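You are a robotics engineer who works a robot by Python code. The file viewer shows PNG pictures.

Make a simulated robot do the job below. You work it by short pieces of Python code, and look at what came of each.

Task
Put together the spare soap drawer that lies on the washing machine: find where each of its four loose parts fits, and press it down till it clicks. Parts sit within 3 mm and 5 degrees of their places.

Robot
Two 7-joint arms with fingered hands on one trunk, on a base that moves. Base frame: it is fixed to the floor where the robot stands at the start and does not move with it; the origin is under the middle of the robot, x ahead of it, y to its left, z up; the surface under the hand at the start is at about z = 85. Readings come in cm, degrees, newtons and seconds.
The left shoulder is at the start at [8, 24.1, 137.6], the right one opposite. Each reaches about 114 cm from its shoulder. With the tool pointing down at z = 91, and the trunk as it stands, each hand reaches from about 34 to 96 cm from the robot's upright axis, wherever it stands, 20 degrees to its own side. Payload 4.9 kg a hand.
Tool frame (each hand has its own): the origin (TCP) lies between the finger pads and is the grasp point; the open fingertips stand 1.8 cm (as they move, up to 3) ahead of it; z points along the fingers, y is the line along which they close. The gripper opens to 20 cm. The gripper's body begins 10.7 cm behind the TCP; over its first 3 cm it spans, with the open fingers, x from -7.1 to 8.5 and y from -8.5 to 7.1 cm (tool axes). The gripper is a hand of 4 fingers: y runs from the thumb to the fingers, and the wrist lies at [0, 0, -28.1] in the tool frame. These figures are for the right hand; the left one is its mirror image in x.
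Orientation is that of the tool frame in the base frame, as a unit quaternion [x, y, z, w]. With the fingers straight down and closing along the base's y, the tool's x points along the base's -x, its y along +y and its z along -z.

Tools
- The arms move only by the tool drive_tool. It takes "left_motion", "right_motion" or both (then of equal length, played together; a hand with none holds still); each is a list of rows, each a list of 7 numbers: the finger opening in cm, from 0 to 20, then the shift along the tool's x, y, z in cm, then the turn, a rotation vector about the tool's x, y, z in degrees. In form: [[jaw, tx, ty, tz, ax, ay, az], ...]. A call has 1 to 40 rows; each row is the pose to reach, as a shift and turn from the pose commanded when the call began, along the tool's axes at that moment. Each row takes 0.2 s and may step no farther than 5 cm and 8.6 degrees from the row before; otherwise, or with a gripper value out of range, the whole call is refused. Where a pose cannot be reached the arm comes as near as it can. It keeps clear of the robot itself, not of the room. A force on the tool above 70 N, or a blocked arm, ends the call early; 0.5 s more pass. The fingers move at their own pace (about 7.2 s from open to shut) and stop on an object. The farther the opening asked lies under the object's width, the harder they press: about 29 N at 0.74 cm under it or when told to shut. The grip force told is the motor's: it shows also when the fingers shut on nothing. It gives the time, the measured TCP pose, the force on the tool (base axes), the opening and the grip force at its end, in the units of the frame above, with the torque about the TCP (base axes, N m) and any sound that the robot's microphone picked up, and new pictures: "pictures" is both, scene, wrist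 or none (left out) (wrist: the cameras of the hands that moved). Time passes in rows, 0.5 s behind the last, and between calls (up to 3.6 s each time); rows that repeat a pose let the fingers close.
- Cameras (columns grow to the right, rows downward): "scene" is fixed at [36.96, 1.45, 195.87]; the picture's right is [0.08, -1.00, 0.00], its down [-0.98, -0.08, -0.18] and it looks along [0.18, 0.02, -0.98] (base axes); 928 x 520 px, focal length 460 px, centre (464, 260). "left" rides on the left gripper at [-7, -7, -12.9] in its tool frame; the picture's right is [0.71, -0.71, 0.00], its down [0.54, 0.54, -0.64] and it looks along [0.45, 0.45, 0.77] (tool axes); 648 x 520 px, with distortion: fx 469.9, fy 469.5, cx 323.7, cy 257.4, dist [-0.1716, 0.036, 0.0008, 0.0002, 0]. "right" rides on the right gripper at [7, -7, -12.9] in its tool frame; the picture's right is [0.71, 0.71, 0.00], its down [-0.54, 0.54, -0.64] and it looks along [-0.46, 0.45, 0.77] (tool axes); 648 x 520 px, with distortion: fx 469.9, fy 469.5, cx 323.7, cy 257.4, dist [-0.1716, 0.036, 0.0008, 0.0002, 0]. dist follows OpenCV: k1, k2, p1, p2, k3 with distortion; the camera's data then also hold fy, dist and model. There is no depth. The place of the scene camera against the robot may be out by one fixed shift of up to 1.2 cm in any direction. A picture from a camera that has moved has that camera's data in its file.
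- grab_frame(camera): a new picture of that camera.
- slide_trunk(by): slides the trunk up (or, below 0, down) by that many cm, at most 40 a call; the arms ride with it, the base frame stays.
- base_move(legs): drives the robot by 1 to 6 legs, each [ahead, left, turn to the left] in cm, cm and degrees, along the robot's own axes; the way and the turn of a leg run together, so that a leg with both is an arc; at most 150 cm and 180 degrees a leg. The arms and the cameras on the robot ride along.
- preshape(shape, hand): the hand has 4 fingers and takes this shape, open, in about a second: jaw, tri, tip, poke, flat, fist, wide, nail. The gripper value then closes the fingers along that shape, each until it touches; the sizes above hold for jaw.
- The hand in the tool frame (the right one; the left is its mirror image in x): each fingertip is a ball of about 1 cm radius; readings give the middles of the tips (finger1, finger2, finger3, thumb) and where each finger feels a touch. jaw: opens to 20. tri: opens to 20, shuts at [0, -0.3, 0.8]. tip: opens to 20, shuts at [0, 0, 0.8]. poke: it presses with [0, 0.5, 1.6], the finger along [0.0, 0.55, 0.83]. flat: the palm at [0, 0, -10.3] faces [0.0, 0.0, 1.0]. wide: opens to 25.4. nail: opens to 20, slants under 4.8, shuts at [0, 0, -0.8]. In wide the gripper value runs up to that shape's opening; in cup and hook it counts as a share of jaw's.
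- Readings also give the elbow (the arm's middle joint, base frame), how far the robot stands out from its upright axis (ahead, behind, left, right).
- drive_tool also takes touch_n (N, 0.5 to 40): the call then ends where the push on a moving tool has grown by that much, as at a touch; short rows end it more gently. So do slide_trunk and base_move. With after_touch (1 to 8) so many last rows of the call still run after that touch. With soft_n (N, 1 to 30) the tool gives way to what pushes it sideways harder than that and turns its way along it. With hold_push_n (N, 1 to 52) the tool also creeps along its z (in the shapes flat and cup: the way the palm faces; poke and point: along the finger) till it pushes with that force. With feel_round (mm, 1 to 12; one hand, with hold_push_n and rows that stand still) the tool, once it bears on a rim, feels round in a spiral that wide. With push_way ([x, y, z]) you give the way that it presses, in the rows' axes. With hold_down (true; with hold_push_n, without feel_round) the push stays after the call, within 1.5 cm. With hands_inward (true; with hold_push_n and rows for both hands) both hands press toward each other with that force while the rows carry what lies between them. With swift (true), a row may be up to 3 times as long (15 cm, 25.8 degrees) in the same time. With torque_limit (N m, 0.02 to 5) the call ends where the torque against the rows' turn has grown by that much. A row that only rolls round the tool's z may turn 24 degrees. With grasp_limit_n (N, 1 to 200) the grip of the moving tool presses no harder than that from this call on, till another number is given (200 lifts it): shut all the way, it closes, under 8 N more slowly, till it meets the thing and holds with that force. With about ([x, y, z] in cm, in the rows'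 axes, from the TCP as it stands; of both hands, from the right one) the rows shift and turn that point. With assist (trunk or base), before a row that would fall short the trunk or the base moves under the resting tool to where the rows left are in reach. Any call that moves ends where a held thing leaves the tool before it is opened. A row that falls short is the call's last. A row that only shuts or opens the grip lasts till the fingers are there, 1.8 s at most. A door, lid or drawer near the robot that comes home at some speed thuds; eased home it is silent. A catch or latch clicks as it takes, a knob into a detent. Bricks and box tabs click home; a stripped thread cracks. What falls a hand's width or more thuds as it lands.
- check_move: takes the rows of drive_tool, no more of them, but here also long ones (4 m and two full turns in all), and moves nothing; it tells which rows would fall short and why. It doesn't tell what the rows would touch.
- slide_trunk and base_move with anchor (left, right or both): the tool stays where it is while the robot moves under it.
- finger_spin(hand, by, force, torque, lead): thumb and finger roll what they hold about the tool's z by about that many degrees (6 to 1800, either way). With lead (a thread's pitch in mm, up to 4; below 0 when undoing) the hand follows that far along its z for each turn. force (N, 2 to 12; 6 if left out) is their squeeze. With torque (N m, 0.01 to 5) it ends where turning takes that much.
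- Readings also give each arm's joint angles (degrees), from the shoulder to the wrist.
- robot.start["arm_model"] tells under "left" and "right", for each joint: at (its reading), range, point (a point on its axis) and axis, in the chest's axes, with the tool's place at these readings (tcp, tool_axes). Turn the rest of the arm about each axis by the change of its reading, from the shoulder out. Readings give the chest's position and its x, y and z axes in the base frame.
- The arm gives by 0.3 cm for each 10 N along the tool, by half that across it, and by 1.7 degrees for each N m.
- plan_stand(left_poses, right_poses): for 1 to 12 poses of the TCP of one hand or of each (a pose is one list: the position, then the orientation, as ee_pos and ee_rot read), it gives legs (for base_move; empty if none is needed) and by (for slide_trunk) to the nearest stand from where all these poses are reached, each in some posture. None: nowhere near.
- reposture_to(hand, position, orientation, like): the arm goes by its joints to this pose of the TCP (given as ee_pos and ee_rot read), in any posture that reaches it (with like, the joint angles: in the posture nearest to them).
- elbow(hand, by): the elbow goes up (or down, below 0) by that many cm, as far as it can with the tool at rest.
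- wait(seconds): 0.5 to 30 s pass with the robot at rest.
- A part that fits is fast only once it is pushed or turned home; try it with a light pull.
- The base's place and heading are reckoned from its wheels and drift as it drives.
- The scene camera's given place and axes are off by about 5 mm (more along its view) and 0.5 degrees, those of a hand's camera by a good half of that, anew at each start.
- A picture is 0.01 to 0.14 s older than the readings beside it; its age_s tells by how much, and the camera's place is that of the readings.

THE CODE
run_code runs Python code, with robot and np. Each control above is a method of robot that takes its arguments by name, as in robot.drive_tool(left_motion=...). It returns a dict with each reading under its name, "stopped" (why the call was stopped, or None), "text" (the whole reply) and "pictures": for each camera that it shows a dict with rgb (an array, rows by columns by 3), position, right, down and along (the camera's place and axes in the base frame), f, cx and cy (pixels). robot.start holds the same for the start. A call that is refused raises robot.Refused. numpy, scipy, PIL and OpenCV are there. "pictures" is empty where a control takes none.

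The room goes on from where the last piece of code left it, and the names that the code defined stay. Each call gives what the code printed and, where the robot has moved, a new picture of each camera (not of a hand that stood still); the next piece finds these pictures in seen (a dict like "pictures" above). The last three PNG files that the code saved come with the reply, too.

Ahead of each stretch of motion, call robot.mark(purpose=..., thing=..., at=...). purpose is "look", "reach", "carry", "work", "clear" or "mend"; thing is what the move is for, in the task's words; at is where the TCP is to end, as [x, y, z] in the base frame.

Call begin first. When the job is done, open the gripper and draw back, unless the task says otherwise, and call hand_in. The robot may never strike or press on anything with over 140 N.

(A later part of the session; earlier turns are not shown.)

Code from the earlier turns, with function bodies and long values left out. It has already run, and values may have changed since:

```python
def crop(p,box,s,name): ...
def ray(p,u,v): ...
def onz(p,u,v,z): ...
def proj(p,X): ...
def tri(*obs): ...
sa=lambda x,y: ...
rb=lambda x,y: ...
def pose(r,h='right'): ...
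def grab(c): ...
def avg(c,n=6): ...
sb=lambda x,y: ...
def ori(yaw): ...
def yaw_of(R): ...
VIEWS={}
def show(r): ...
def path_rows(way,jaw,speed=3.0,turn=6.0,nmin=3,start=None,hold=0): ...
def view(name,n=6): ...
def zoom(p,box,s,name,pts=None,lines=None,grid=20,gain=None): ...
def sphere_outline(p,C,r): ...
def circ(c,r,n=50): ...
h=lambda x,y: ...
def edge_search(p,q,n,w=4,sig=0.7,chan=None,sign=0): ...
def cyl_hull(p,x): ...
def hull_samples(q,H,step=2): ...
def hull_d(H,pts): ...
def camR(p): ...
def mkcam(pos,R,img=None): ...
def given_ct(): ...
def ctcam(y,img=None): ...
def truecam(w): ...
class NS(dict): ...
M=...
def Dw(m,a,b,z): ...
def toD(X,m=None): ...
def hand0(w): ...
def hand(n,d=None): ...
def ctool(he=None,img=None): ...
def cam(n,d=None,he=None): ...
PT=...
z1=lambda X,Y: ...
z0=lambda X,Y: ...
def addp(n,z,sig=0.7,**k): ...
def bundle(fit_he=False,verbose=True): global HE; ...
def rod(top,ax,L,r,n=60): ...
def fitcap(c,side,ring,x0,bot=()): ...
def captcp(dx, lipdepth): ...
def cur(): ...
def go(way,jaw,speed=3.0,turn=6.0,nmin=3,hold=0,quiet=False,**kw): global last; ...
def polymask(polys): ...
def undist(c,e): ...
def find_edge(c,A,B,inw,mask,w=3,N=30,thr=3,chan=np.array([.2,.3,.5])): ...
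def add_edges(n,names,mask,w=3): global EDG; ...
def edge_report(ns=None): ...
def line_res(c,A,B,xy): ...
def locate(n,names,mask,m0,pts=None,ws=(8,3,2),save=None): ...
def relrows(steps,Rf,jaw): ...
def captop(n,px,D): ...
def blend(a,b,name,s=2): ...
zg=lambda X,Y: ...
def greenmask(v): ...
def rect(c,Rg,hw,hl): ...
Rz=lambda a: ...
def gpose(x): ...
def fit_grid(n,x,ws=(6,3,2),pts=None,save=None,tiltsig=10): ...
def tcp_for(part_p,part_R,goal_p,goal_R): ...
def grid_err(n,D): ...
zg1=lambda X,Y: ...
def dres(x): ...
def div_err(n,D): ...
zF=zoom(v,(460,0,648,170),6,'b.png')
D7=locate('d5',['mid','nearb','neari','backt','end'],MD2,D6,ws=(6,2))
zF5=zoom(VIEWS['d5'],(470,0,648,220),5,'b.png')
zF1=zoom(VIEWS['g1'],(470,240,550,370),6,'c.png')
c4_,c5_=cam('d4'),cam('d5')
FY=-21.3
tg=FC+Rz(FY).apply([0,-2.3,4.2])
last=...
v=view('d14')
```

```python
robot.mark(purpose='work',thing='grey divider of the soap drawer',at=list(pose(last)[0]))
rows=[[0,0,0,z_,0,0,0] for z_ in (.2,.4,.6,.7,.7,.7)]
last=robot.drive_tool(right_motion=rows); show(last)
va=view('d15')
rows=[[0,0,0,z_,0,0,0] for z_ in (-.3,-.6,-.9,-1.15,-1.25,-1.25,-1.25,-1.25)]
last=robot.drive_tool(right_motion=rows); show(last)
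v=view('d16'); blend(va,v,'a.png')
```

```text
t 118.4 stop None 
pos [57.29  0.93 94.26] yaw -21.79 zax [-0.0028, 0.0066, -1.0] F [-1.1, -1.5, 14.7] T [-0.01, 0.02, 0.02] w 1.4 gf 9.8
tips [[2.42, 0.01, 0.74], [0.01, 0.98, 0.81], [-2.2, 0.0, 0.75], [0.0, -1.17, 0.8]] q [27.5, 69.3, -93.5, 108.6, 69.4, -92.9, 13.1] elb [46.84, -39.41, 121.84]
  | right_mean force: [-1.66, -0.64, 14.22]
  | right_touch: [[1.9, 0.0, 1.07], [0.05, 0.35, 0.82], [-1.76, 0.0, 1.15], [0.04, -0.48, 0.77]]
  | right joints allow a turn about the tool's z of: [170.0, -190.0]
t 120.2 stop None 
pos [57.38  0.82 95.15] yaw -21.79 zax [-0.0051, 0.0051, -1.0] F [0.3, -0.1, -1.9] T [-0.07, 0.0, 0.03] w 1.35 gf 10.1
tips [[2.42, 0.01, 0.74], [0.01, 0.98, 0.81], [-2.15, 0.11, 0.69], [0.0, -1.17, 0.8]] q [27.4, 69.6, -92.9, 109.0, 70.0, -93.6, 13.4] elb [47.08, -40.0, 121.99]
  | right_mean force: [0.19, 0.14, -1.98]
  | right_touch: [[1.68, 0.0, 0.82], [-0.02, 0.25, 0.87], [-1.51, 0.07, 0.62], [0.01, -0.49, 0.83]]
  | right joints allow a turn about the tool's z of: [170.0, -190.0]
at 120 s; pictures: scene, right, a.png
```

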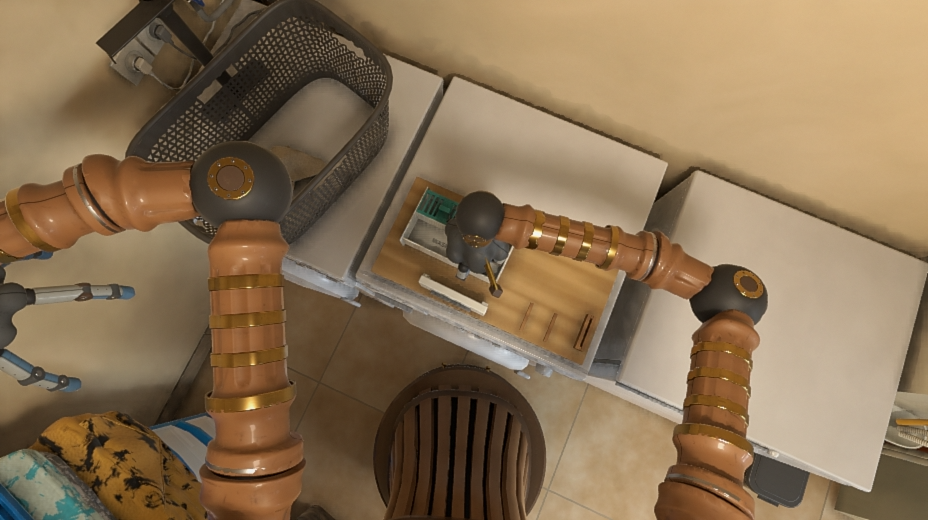

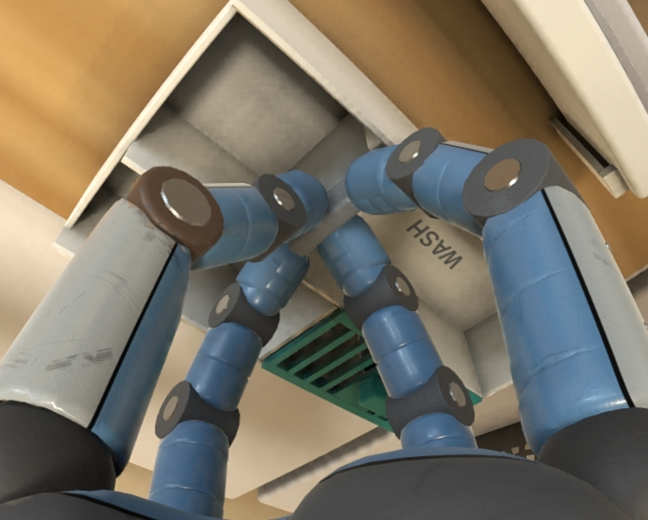

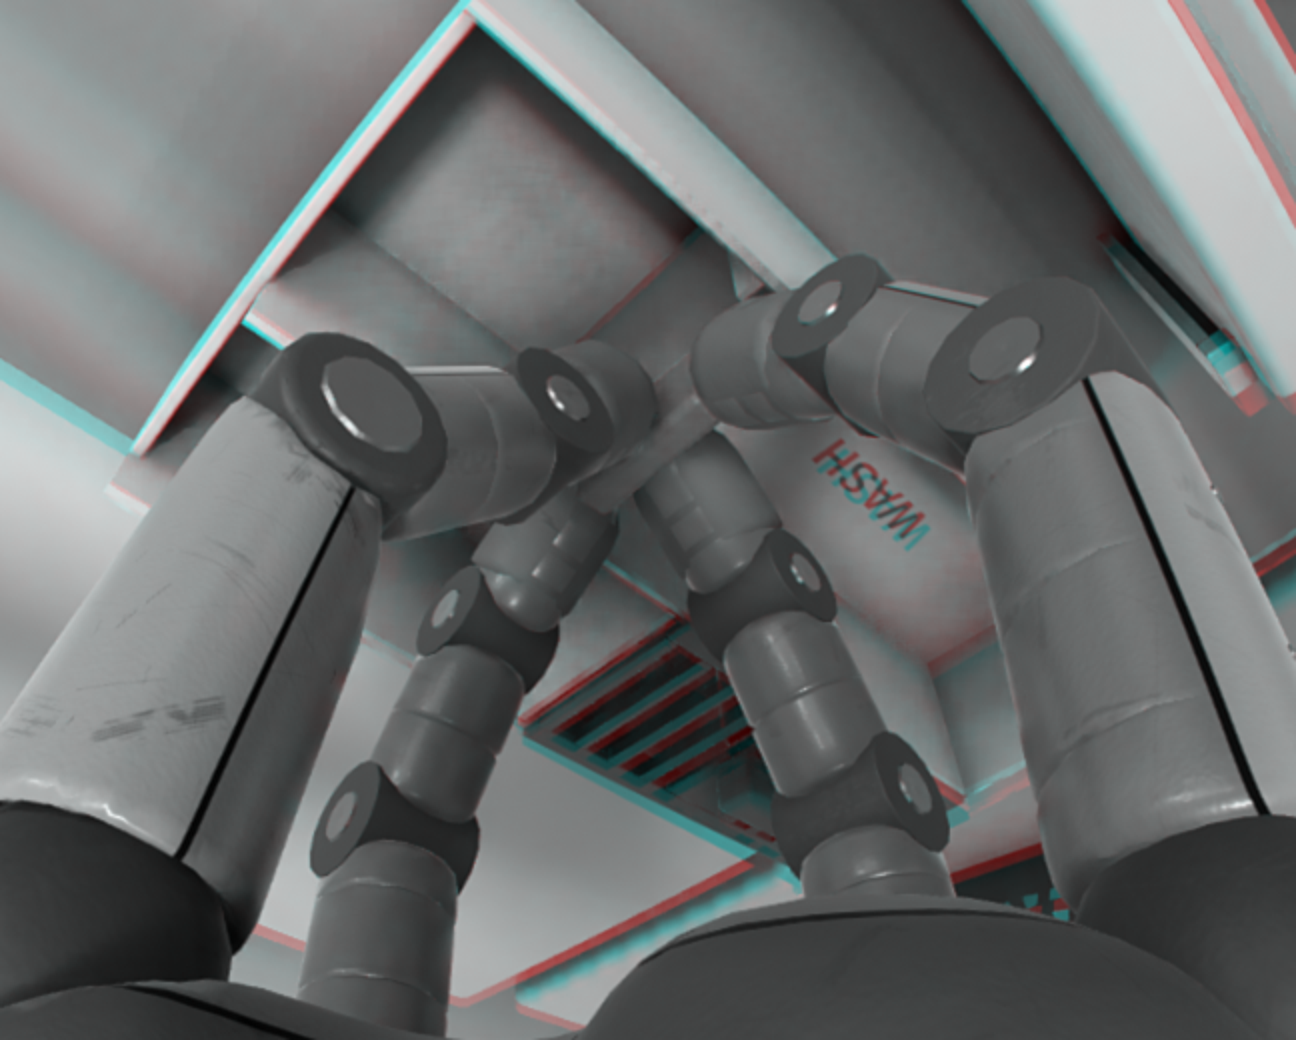

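```python
robot.mark(purpose='clear',thing='grey divider of the soap drawer',at=[57.38,0.82,94.45])
last=robot.drive_tool(right_motion=[[0,0,0,.3,0,0,0],[0,0,0,.55,0,0,0],[0,0,0,.7,0,0,0],[2.4,0,0,.7,0,0,0]],grasp_limit_n=4); show(last)
```

```text
t 121.9 stop None 
pos [57.35  0.81 94.43] yaw -21.79 zax [-0.0048, 0.007, -1.0] F [-0.1, 0.7, 1.4] T [-0.03, -0.03, 0.02] w 2.35 gf 0.1
tips [[2.91, 0.02, 0.76], [-0.01, 1.53, 0.82], [-2.72, 0.05, 0.68], [0.04, -1.75, 0.77]] q [27.5, 69.1, -93.4, 108.9, 69.4, -93.2, 13.2] elb [46.94, -39.86, 121.45]
  | right_touch: [-, -, [-2.46, -0.05, 1.83], -]
  | right joints allow a turn about the tool's z of: [170.0, -190.0]
at 122 s; pictures: scene, right
```

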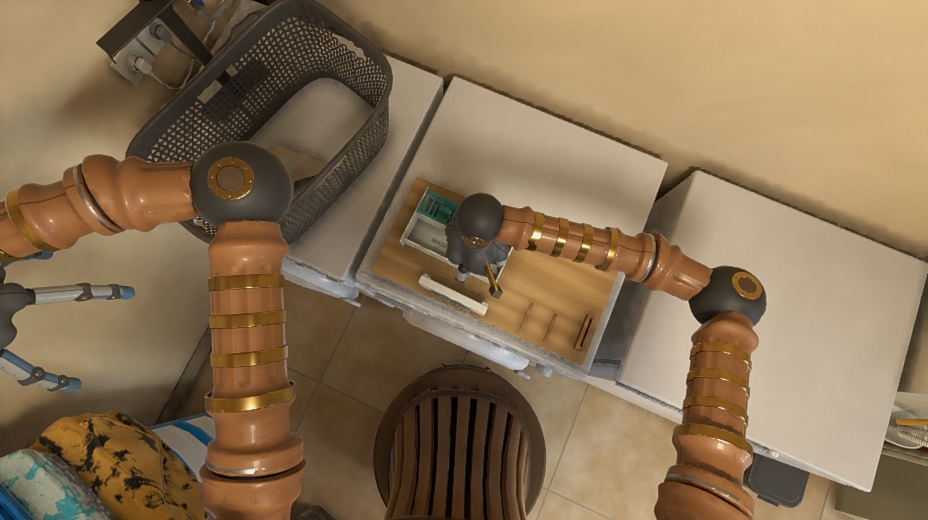

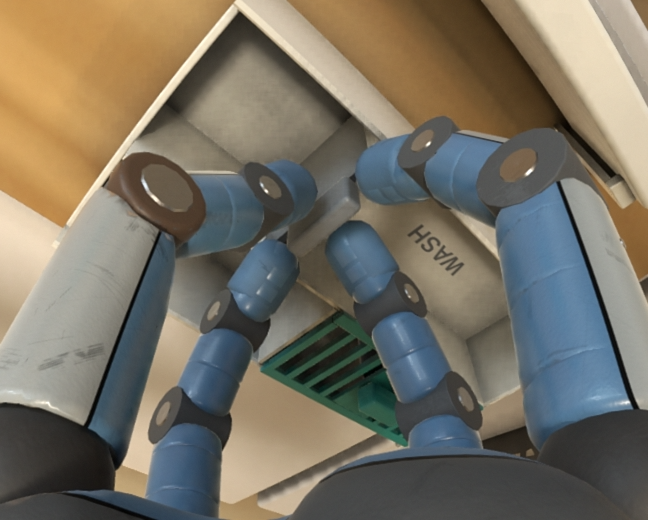

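```python
p,R=pose(last)
way=[(p+[0,0,2.6],ori(-21)),((p+tg)/2+[0,0,2.8],ori(46)),(tg,ori(FY+135))]
for tn in (8,7.6,7.2,6.8,6.4):
    rows=path_rows(way,6,speed=1.0,turn=tn); A=np.array(rows)
    if np.linalg.norm(np.diff(A[:,4:],axis=0),axis=1).max()<8.5: break
for r_ in rows:
    if r_[3]>-1.2: r_[0]=2.4
    else: break
print(len(rows))
robot.mark(purpose='reach',thing='front panel of the soap drawer',at=list(tg+[0,0,-3.9]))
last=robot.drive_tool(right_motion=rows,grasp_limit_n=14); show(last)
v=view('f1'); zA=zoom(v,(0,0,648,520),2,'a.png',grid=50)
S5=avg('scene'); crop(S5,(380,160,630,380),4,'b.png')
```

```text
31
t 128.6 stop None 
pos [47.21  2.9  97.63] yaw 113.51 zax [0.0017, -0.0011, -1.0] F [-0.6, 0.7, 0.8] T [0.01, 0.04, -0.01] w 5.94 gf 0.0
tips [[4.0, 0.07, 0.76], [-0.01, 4.0, 0.81], [-3.95, -0.1, 0.79], [0.03, -3.93, 0.91]] q [24.1, 81.6, -101.2, 123.1, 76.4, -85.4, -103.1] elb [49.83, -38.45, 130.19]
  | right joints allow a turn about the tool's z of: [280.0, -70.0]
at 129 s; pictures: scene, right, a.png, b.png
```

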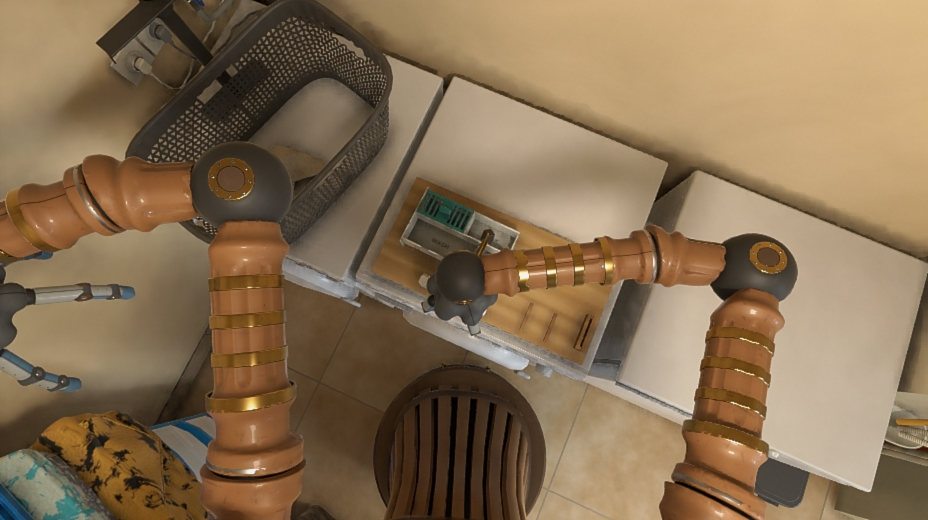

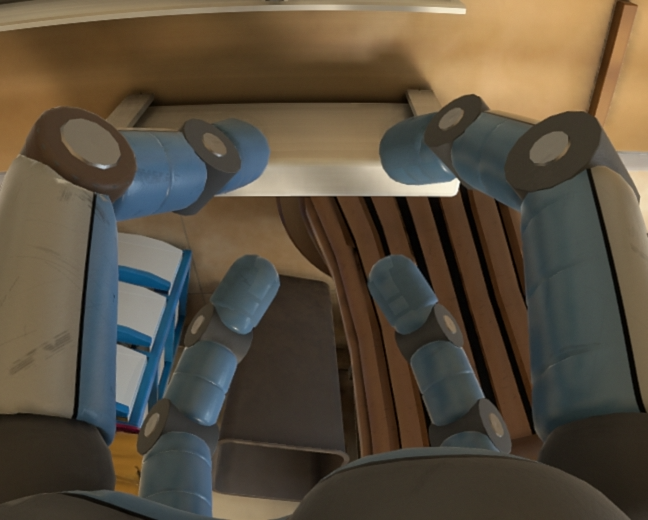

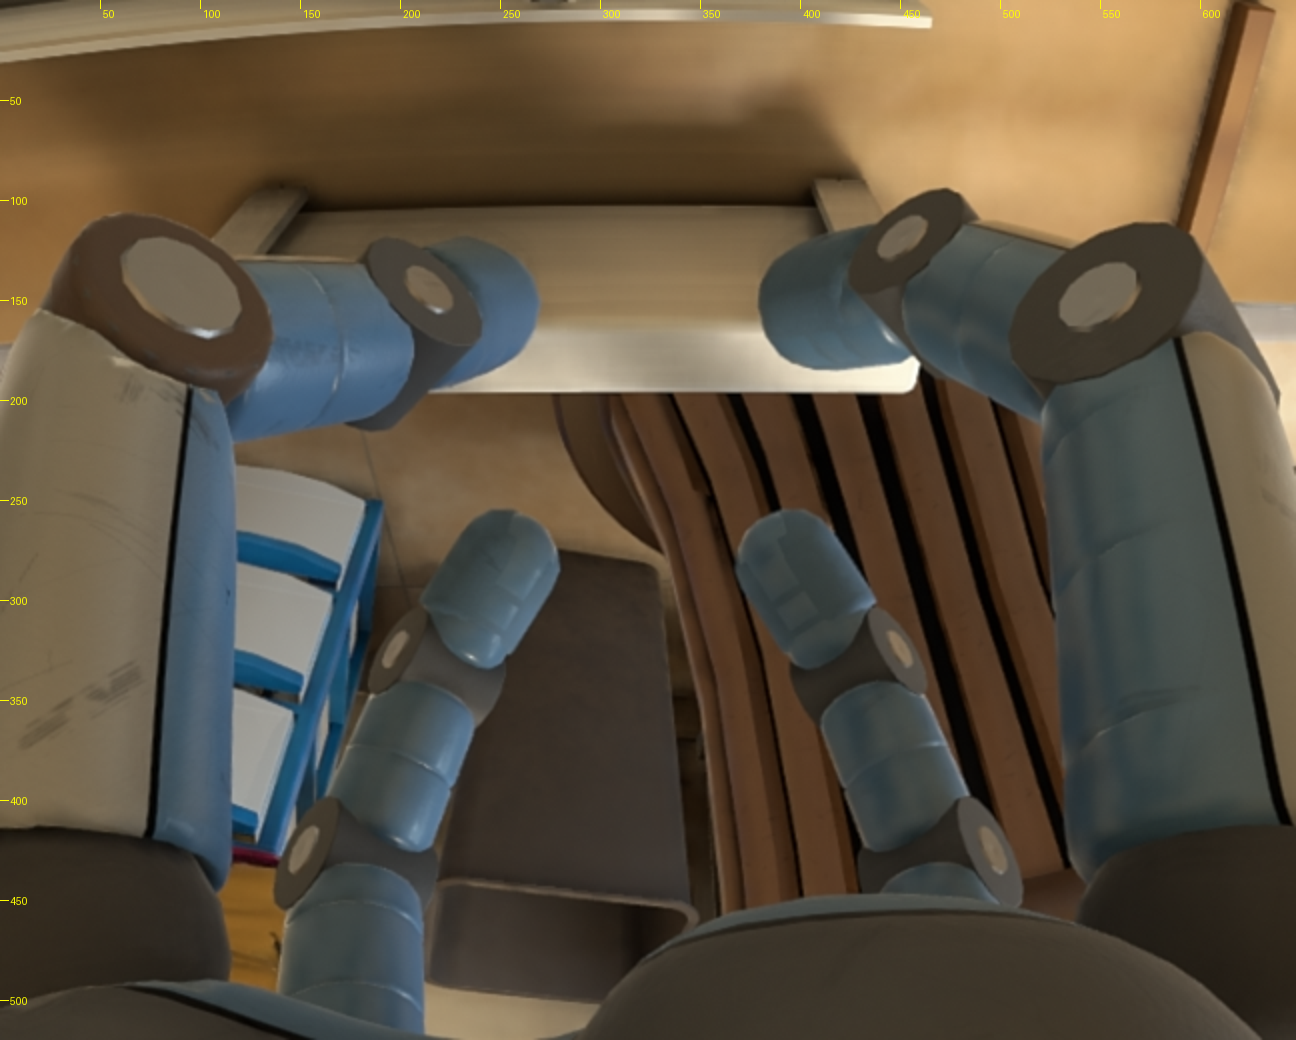

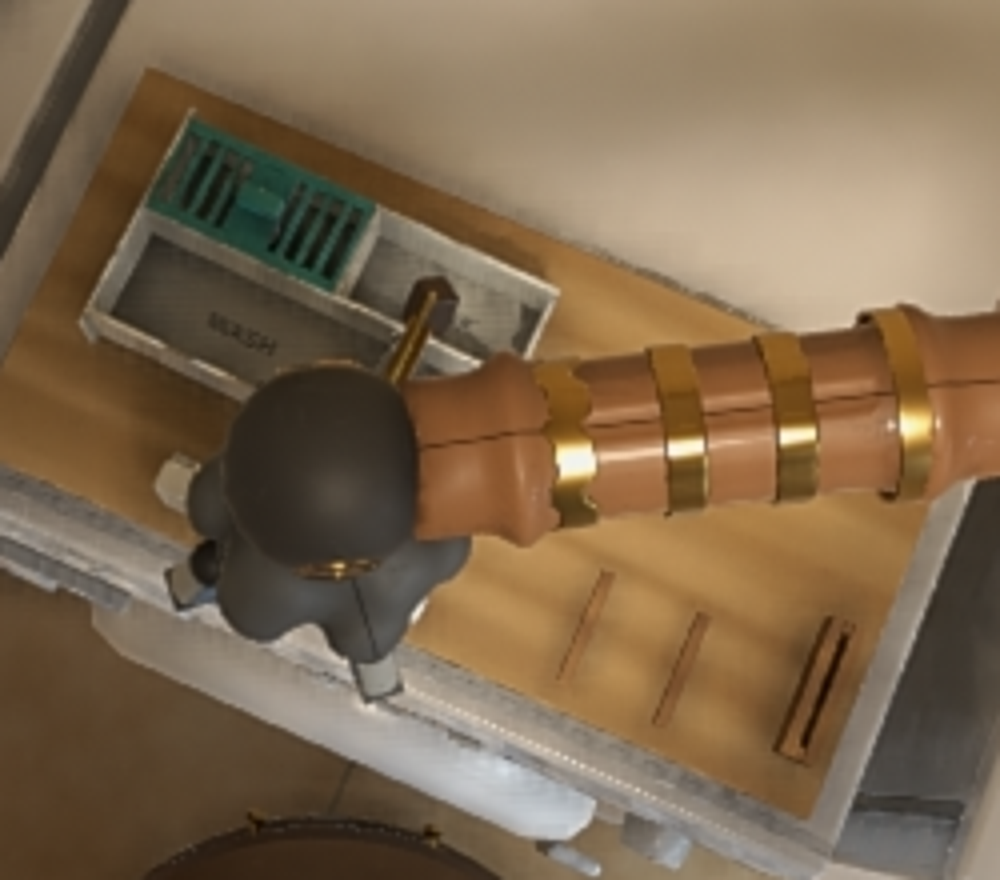

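```python
zL=zoom(v,(100,75,190,140),10,'a.png',grid=10,gain=True); zR=zoom(v,(380,75,480,210),8,'b.png',grid=10)
z4=zoom(VIEWS['d4'],(505,70,600,160),12,'c.png',grid=10,gain=True)
```

```text
at 129 s; pictures: a.png, b.png, c.png
```

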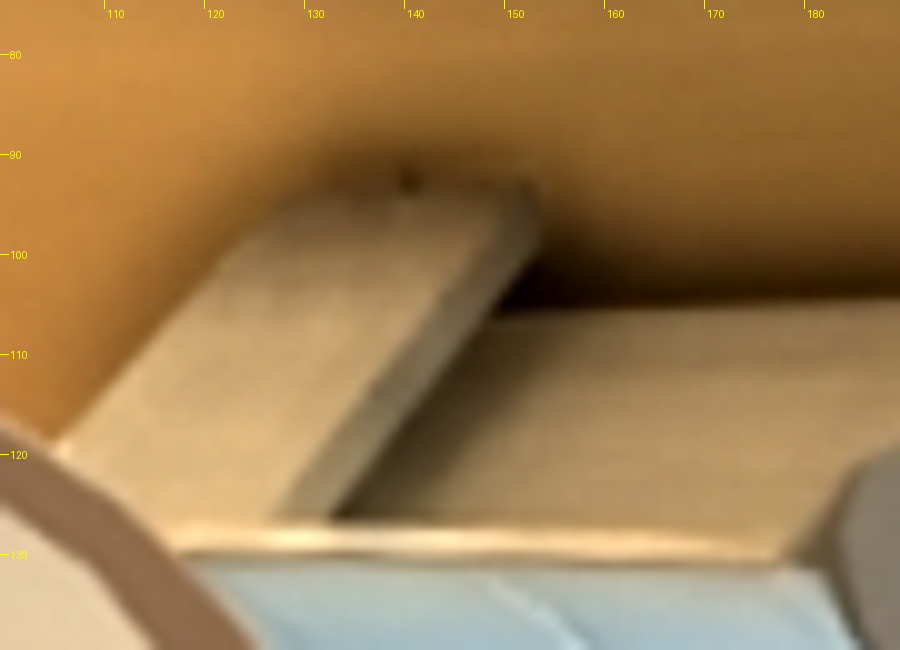

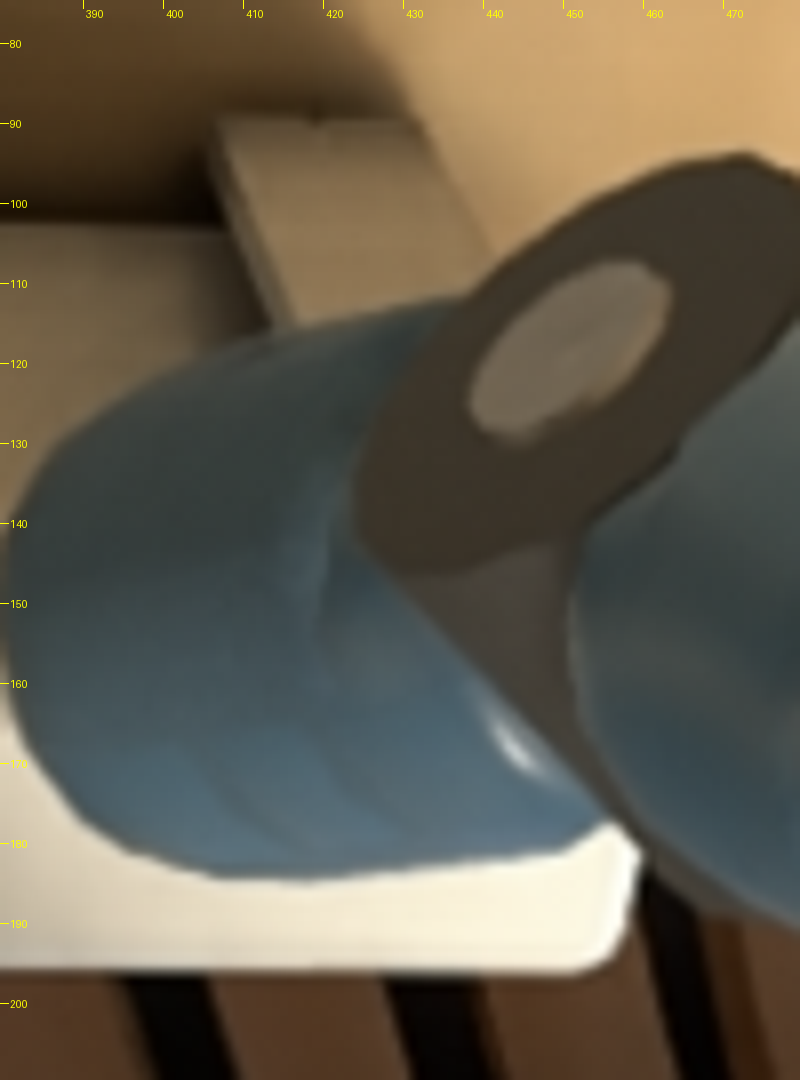

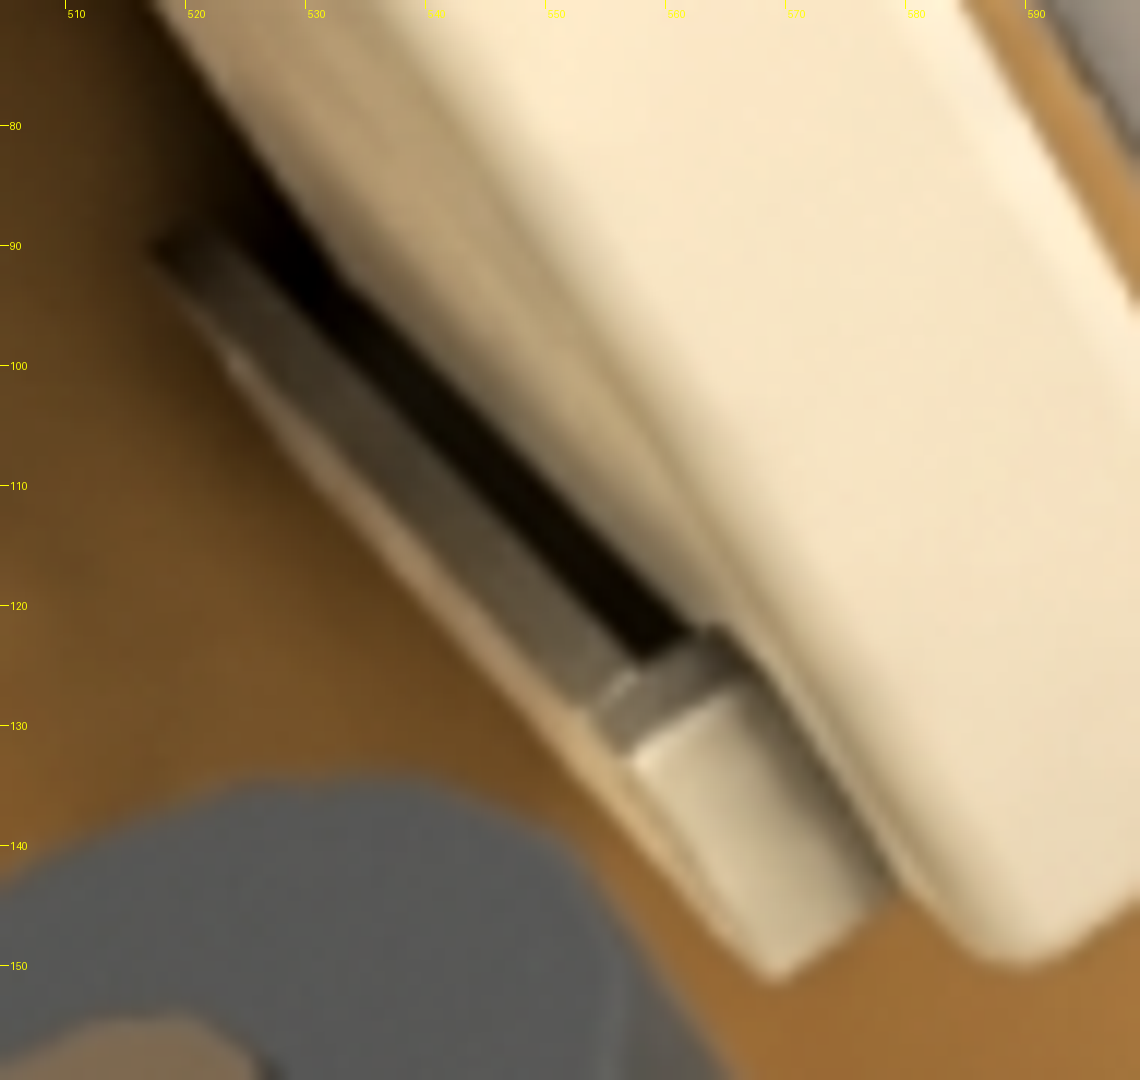

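```python
cf=cam('f1')
Li=tri((cf,*zL(528,185)),(c4_,*z4(143,250)),(c5_,*zF5(420,628)),(cam('c4'),586,64)); print('L inner',Li)
Ro=tri((cf,*zR(420,120)),(cam('g1'),*zF1(107,184)),(cam('cap1'),*z1(815,143))); print('R outer',Ro)
zb=86.97
Q={k:onz(cf,*q,zb) for k,q in dict(Li=zL(528,185),Ri=zR(218,115),Ro=zR(420,120),Lo=zL(290,195),nL=zL(410,187),nR=zR(318,118),b1=(380,102.6),b2=(190,104.5)).items()}
d=Q['nL']-Q['nR']; FY=np.degrees(np.arctan2(d[1],d[0]))-90; FO=(Q['nL']+Q['nR'])/2; print(FO,FY)
toF=lambda X:Rz(FY).inv().apply(X-FO)
for k in Q: print(k,toF(Q[k]))
for z in (93.3,93.5,93.7,93.9): print(z,'f1 top front',toF(onz(cf,400,196,z)),toF(onz(cf,230,196.5,z)),'top back',toF(onz(cf,324,165.5,z)),'end',toF(onz(cf,459.5,183,z)),'| d4',[toF(onz(c4_,*zF(*q),z)) for q in [(700,325),(860,855)]])
print('cap',[toF(onz(c4_,*z4(*q),92.95)) for q in [(775,988),(628,762),(752,675)]],'slot',[toF(onz(c4_,*z4(*q),92.55)) for q in [(586,712),(641,667),(700,630)]])
```

```text
L inner (array([51.87, 10.47, 87.28]), [0.07, 0.03, 0.04, 0.08])
R outer (array([46.58, -3.01, 87.03]), [0.01, 0.02, 0.02])
[49.44  4.37 86.97] -21.41268531371969
Li [-0.02  6.63  0.  ]
Ri [ 0.01 -6.62  0.  ]
Ro [ 0.   -7.94  0.  ]
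Lo [-0.01  7.94  0.  ]
nL [-0.    7.27  0.  ]
nR [-0.   -7.27  0.  ]
b1 [-0.76 -5.28  0.  ]
b2 [-0.74  4.7   0.  ]
93.3 f1 top front [-2.53 -5.65  6.33] [-2.53  1.73  6.33] top back [-1.04 -2.36  6.33] end [-1.84 -8.17  6.33] | d4 [array([-2.49,  3.59,  6.33]), array([-1.53,  8.34,  6.33])]
93.5 f1 top front [-2.4  -5.61  6.53] [-2.4   1.68  6.53] top back [-0.94 -2.36  6.53] end [-1.72 -8.1   6.53] | d4 [array([-2.45,  3.48,  6.53]), array([-1.49,  8.18,  6.53])]
93.7 f1 top front [-2.28 -5.57  6.73] [-2.28  1.64  6.73] top back [-0.83 -2.36  6.73] end [-1.6  -8.03  6.73] | d4 [array([-2.4 ,  3.36,  6.73]), array([-1.46,  8.02,  6.73])]
93.9 f1 top front [-2.15 -5.53  6.93] [-2.15  1.59  6.93] top back [-0.72 -2.36  6.93] end [-1.49 -7.97  6.93] | d4 [array([-2.36,  3.25,  6.93]), array([-1.42,  7.86,  6.93])]
cap [array([0.02, 7.91, 5.98]), array([0.01, 6.57, 5.98]), array([-0.56,  6.59,  5.98])] slot [array([0.01, 6.54, 5.58]), array([-0.27,  6.52,  5.58]), array([-0.54,  6.54,  5.58])]
at 129 s; pictures: none, as the robot has not moved
```

```python
tg=FO+Rz(FY).apply([-1.57,-2.25,0]); tg[2]=93.82
rows=path_rows([(tg,ori(FY+135))],4.6,speed=0.9,start=cur())
rows+=[[0]+rows[-1][1:]]*3
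last=robot.drive_tool(right_motion=rows,grasp_limit_n=14); show(last)
v=view('f2'); zA=zoom(v,(0,40,648,340),2,'a.png',grid=50)
```

```text
t 131.6 stop None 
pos [47.11  2.89 93.88] yaw 113.41 zax [0.0017, -0.0011, -1.0] F [0.2, -1.0, 0.4] T [0.0, 0.0, 0.0] w 2.84 gf 13.8
tips [[2.08, -0.16, 0.66], [-0.08, 2.13, 0.72], [-2.28, 0.22, 0.7], [-0.02, -2.19, 0.7]] q [23.8, 79.4, -104.9, 121.3, 72.8, -83.1, -103.5] elb [49.58, -37.97, 128.37]
  | right_mean force: [0.15, -0.08, -0.23]
  | right_touch: [[1.65, 0.31, 0.76], [0.41, 1.61, 0.71], [-1.67, -0.34, 0.71], [-0.49, -1.74, 0.76]]
  | right joints allow a turn about the tool's z of: [290.0, -70.0]
at 132 s; pictures: scene, right, a.png
```

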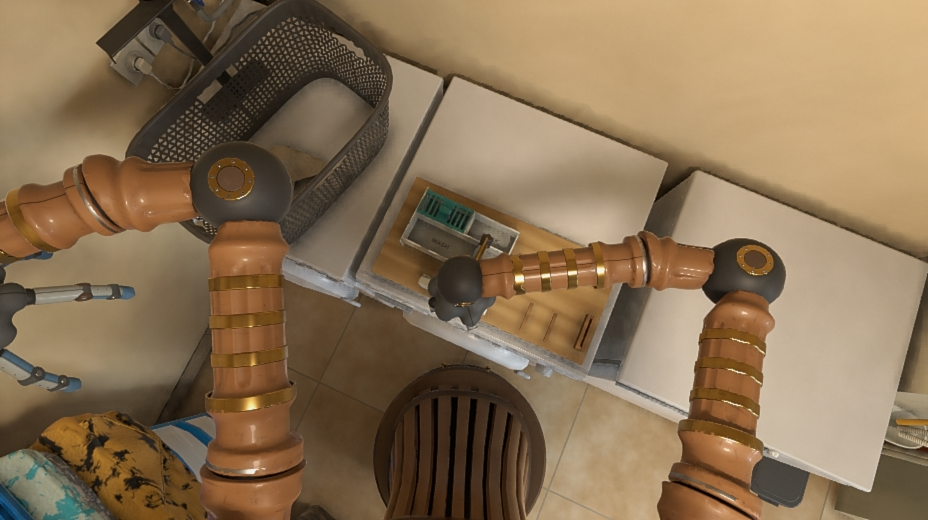

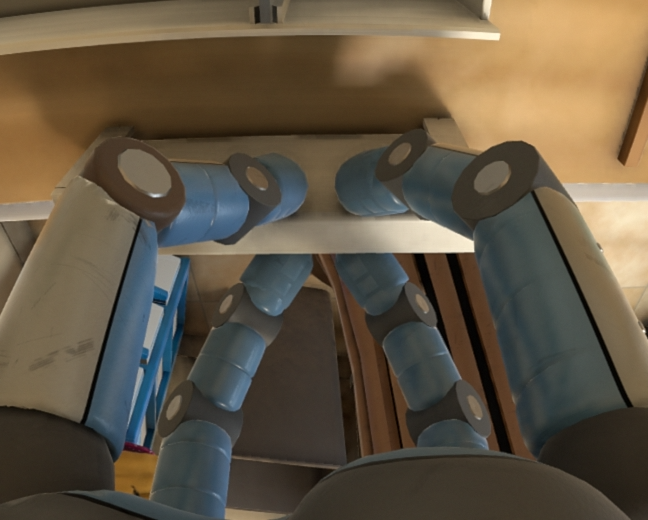

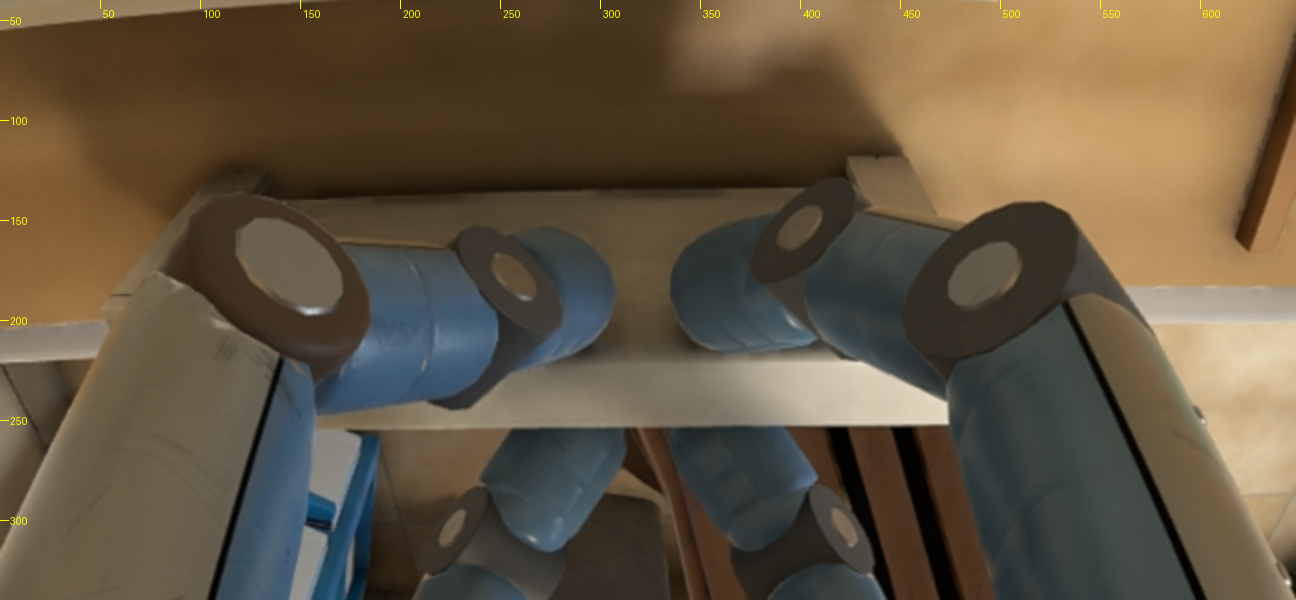

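```python
robot.mark(purpose='carry',thing='front panel of the soap drawer',at=list(Dw(D7,-2.25,0.95,93.9)))
rows=[[0,0,0,-z_,0,0,0] for z_ in (.2,.6,1.1,1.6,1.9)]
last=robot.drive_tool(right_motion=rows); show(last)
v=view('f3'); blend(VIEWS['f2'],v,'a.png')
```

```text
t 132.9 stop None 
pos [47.04  2.97 95.67] yaw 113.41 zax [0.0017, -0.0011, -1.0] F [0.3, -0.1, -1.1] T [0.0, -0.02, 0.03] w 2.87 gf 13.0
tips [[2.12, -0.07, 0.66], [-0.08, 2.13, 0.72], [-2.21, 0.11, 0.78], [-0.02, -2.19, 0.7]] q [23.8, 80.4, -103.2, 122.1, 74.5, -84.2, -103.2] elb [49.75, -38.24, 129.42]
  | right_touch: [[1.63, 0.35, 0.72], [0.39, 1.62, 0.68], [-1.72, -0.42, 0.77], [-0.49, -1.7, 0.73]]
  | right joints allow a turn about the tool's z of: [290.0, -70.0]
at 133 s; pictures: scene, right, a.png
```

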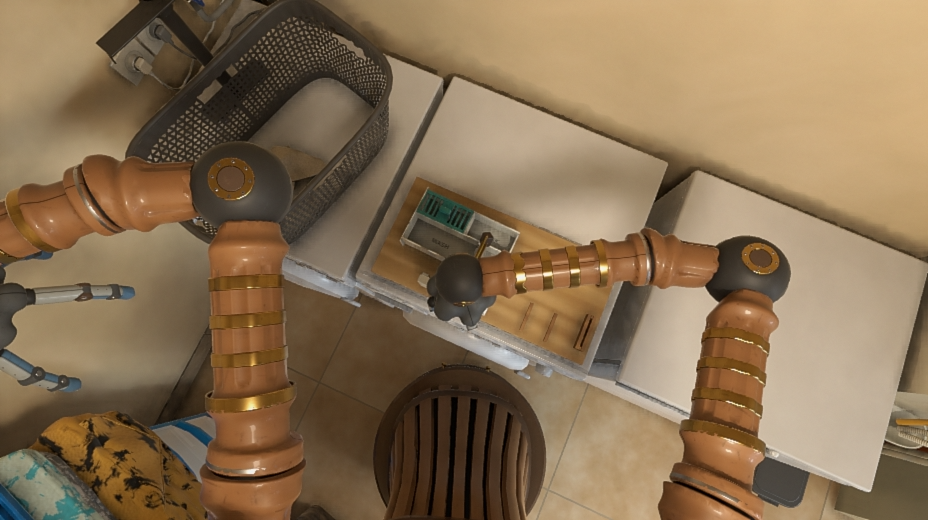

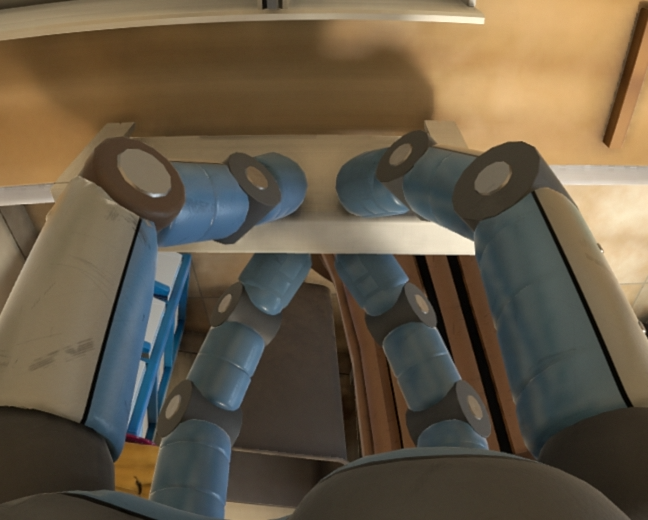

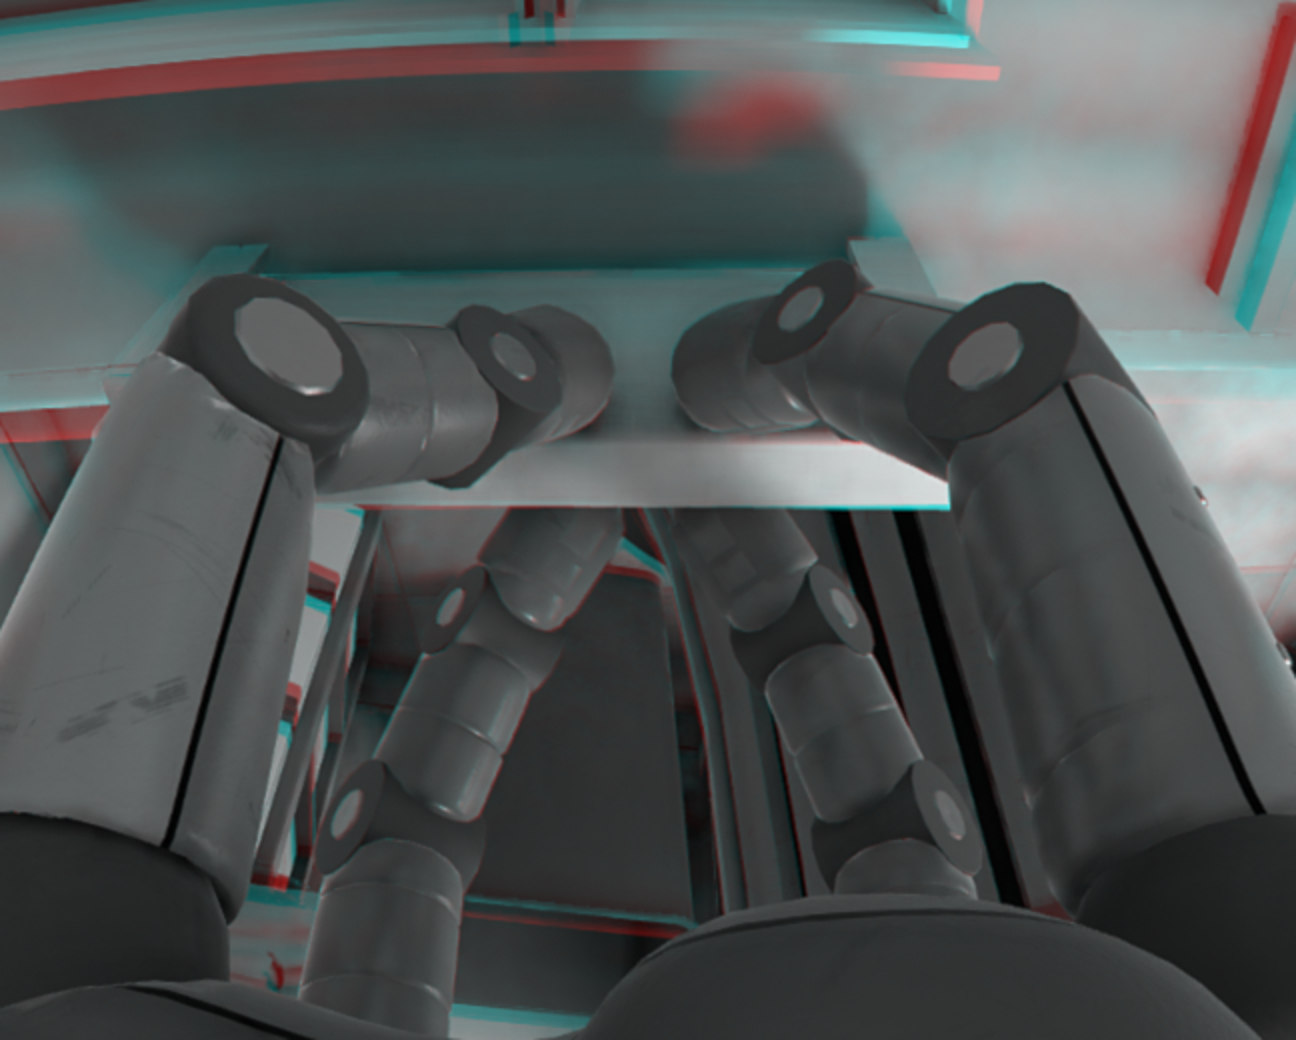

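```python
p2,R2=hand('f2')
FP=R2.inv().apply(FO-p2); FR=R2.inv()*Rz(FY)
print(FP,(FR*(ori(135).inv()).inv()).as_rotvec(degrees=True))
SLOT=np.array([-0.49,0,0])
tp,tR=tcp_for(FP+FR.apply(SLOT),FR,Dw(D7,0,-0.14,M.ze+0.9),Rz(D7.yaw-90)); print(tp,yaw_of(tR))
p,R=cur()
way=[(p+[0.8,2,4.6],ori(105)),((p+tp)/2+[0,1,3.8],ori(64)),(tp+[-.8,-.3,.9],ori(yaw_of(tR)+3)),(tp,tR)]
for tn in (7,6.5,6,5.5):
    rows=path_rows(way,0,speed=1.8,turn=tn,start=cur()); A=np.array(rows)
    if np.linalg.norm(np.diff(A[:,4:],axis=0),axis=1).max()<8: break
last=robot.drive_tool(right_motion=rows); show(last)
v=view('f4'); zA=zoom(v,(0,0,648,300),2,'a.png',grid=50,pts=[proj(cam('f4'),PT[k](D7))[0] for k in ('flf','fln','me')])
zL=zoom(v,(90,80,190,150),10,'b.png',grid=10); zR=zoom(v,(390,80,490,150),10,'c.png',grid=10)
```

```text
[-0.52 -2.74  6.99] [-0.03 -0.04 -0.12]
[ 64.31  17.35 100.17] 23.473640150907062
t 137.4 stop None 
pos [ 64.21  17.41 100.29] yaw 24.01 zax [-0.0011, -0.0043, -1.0] F [0.3, -0.1, -1.3] T [0.02, -0.01, -0.01] w 2.88 gf 14.2
tips [[2.12, -0.07, 0.66], [-0.16, 2.18, 0.62], [-2.17, -0.01, 0.71], [-0.02, -2.19, 0.7]] q [3.3, 79.9, -89.4, 83.0, 79.7, -89.4, -34.2] elb [52.3, -22.84, 130.15]
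  | right_touch: [[1.75, 0.46, 0.67], [0.42, 1.76, 0.7], [-1.72, -0.35, 0.69], [-0.46, -1.7, 0.69]]
  | right joints allow a turn about the tool's z of: [210.0, -130.0]
at 137 s; pictures: scene, right, a.png, b.png, c.png
```

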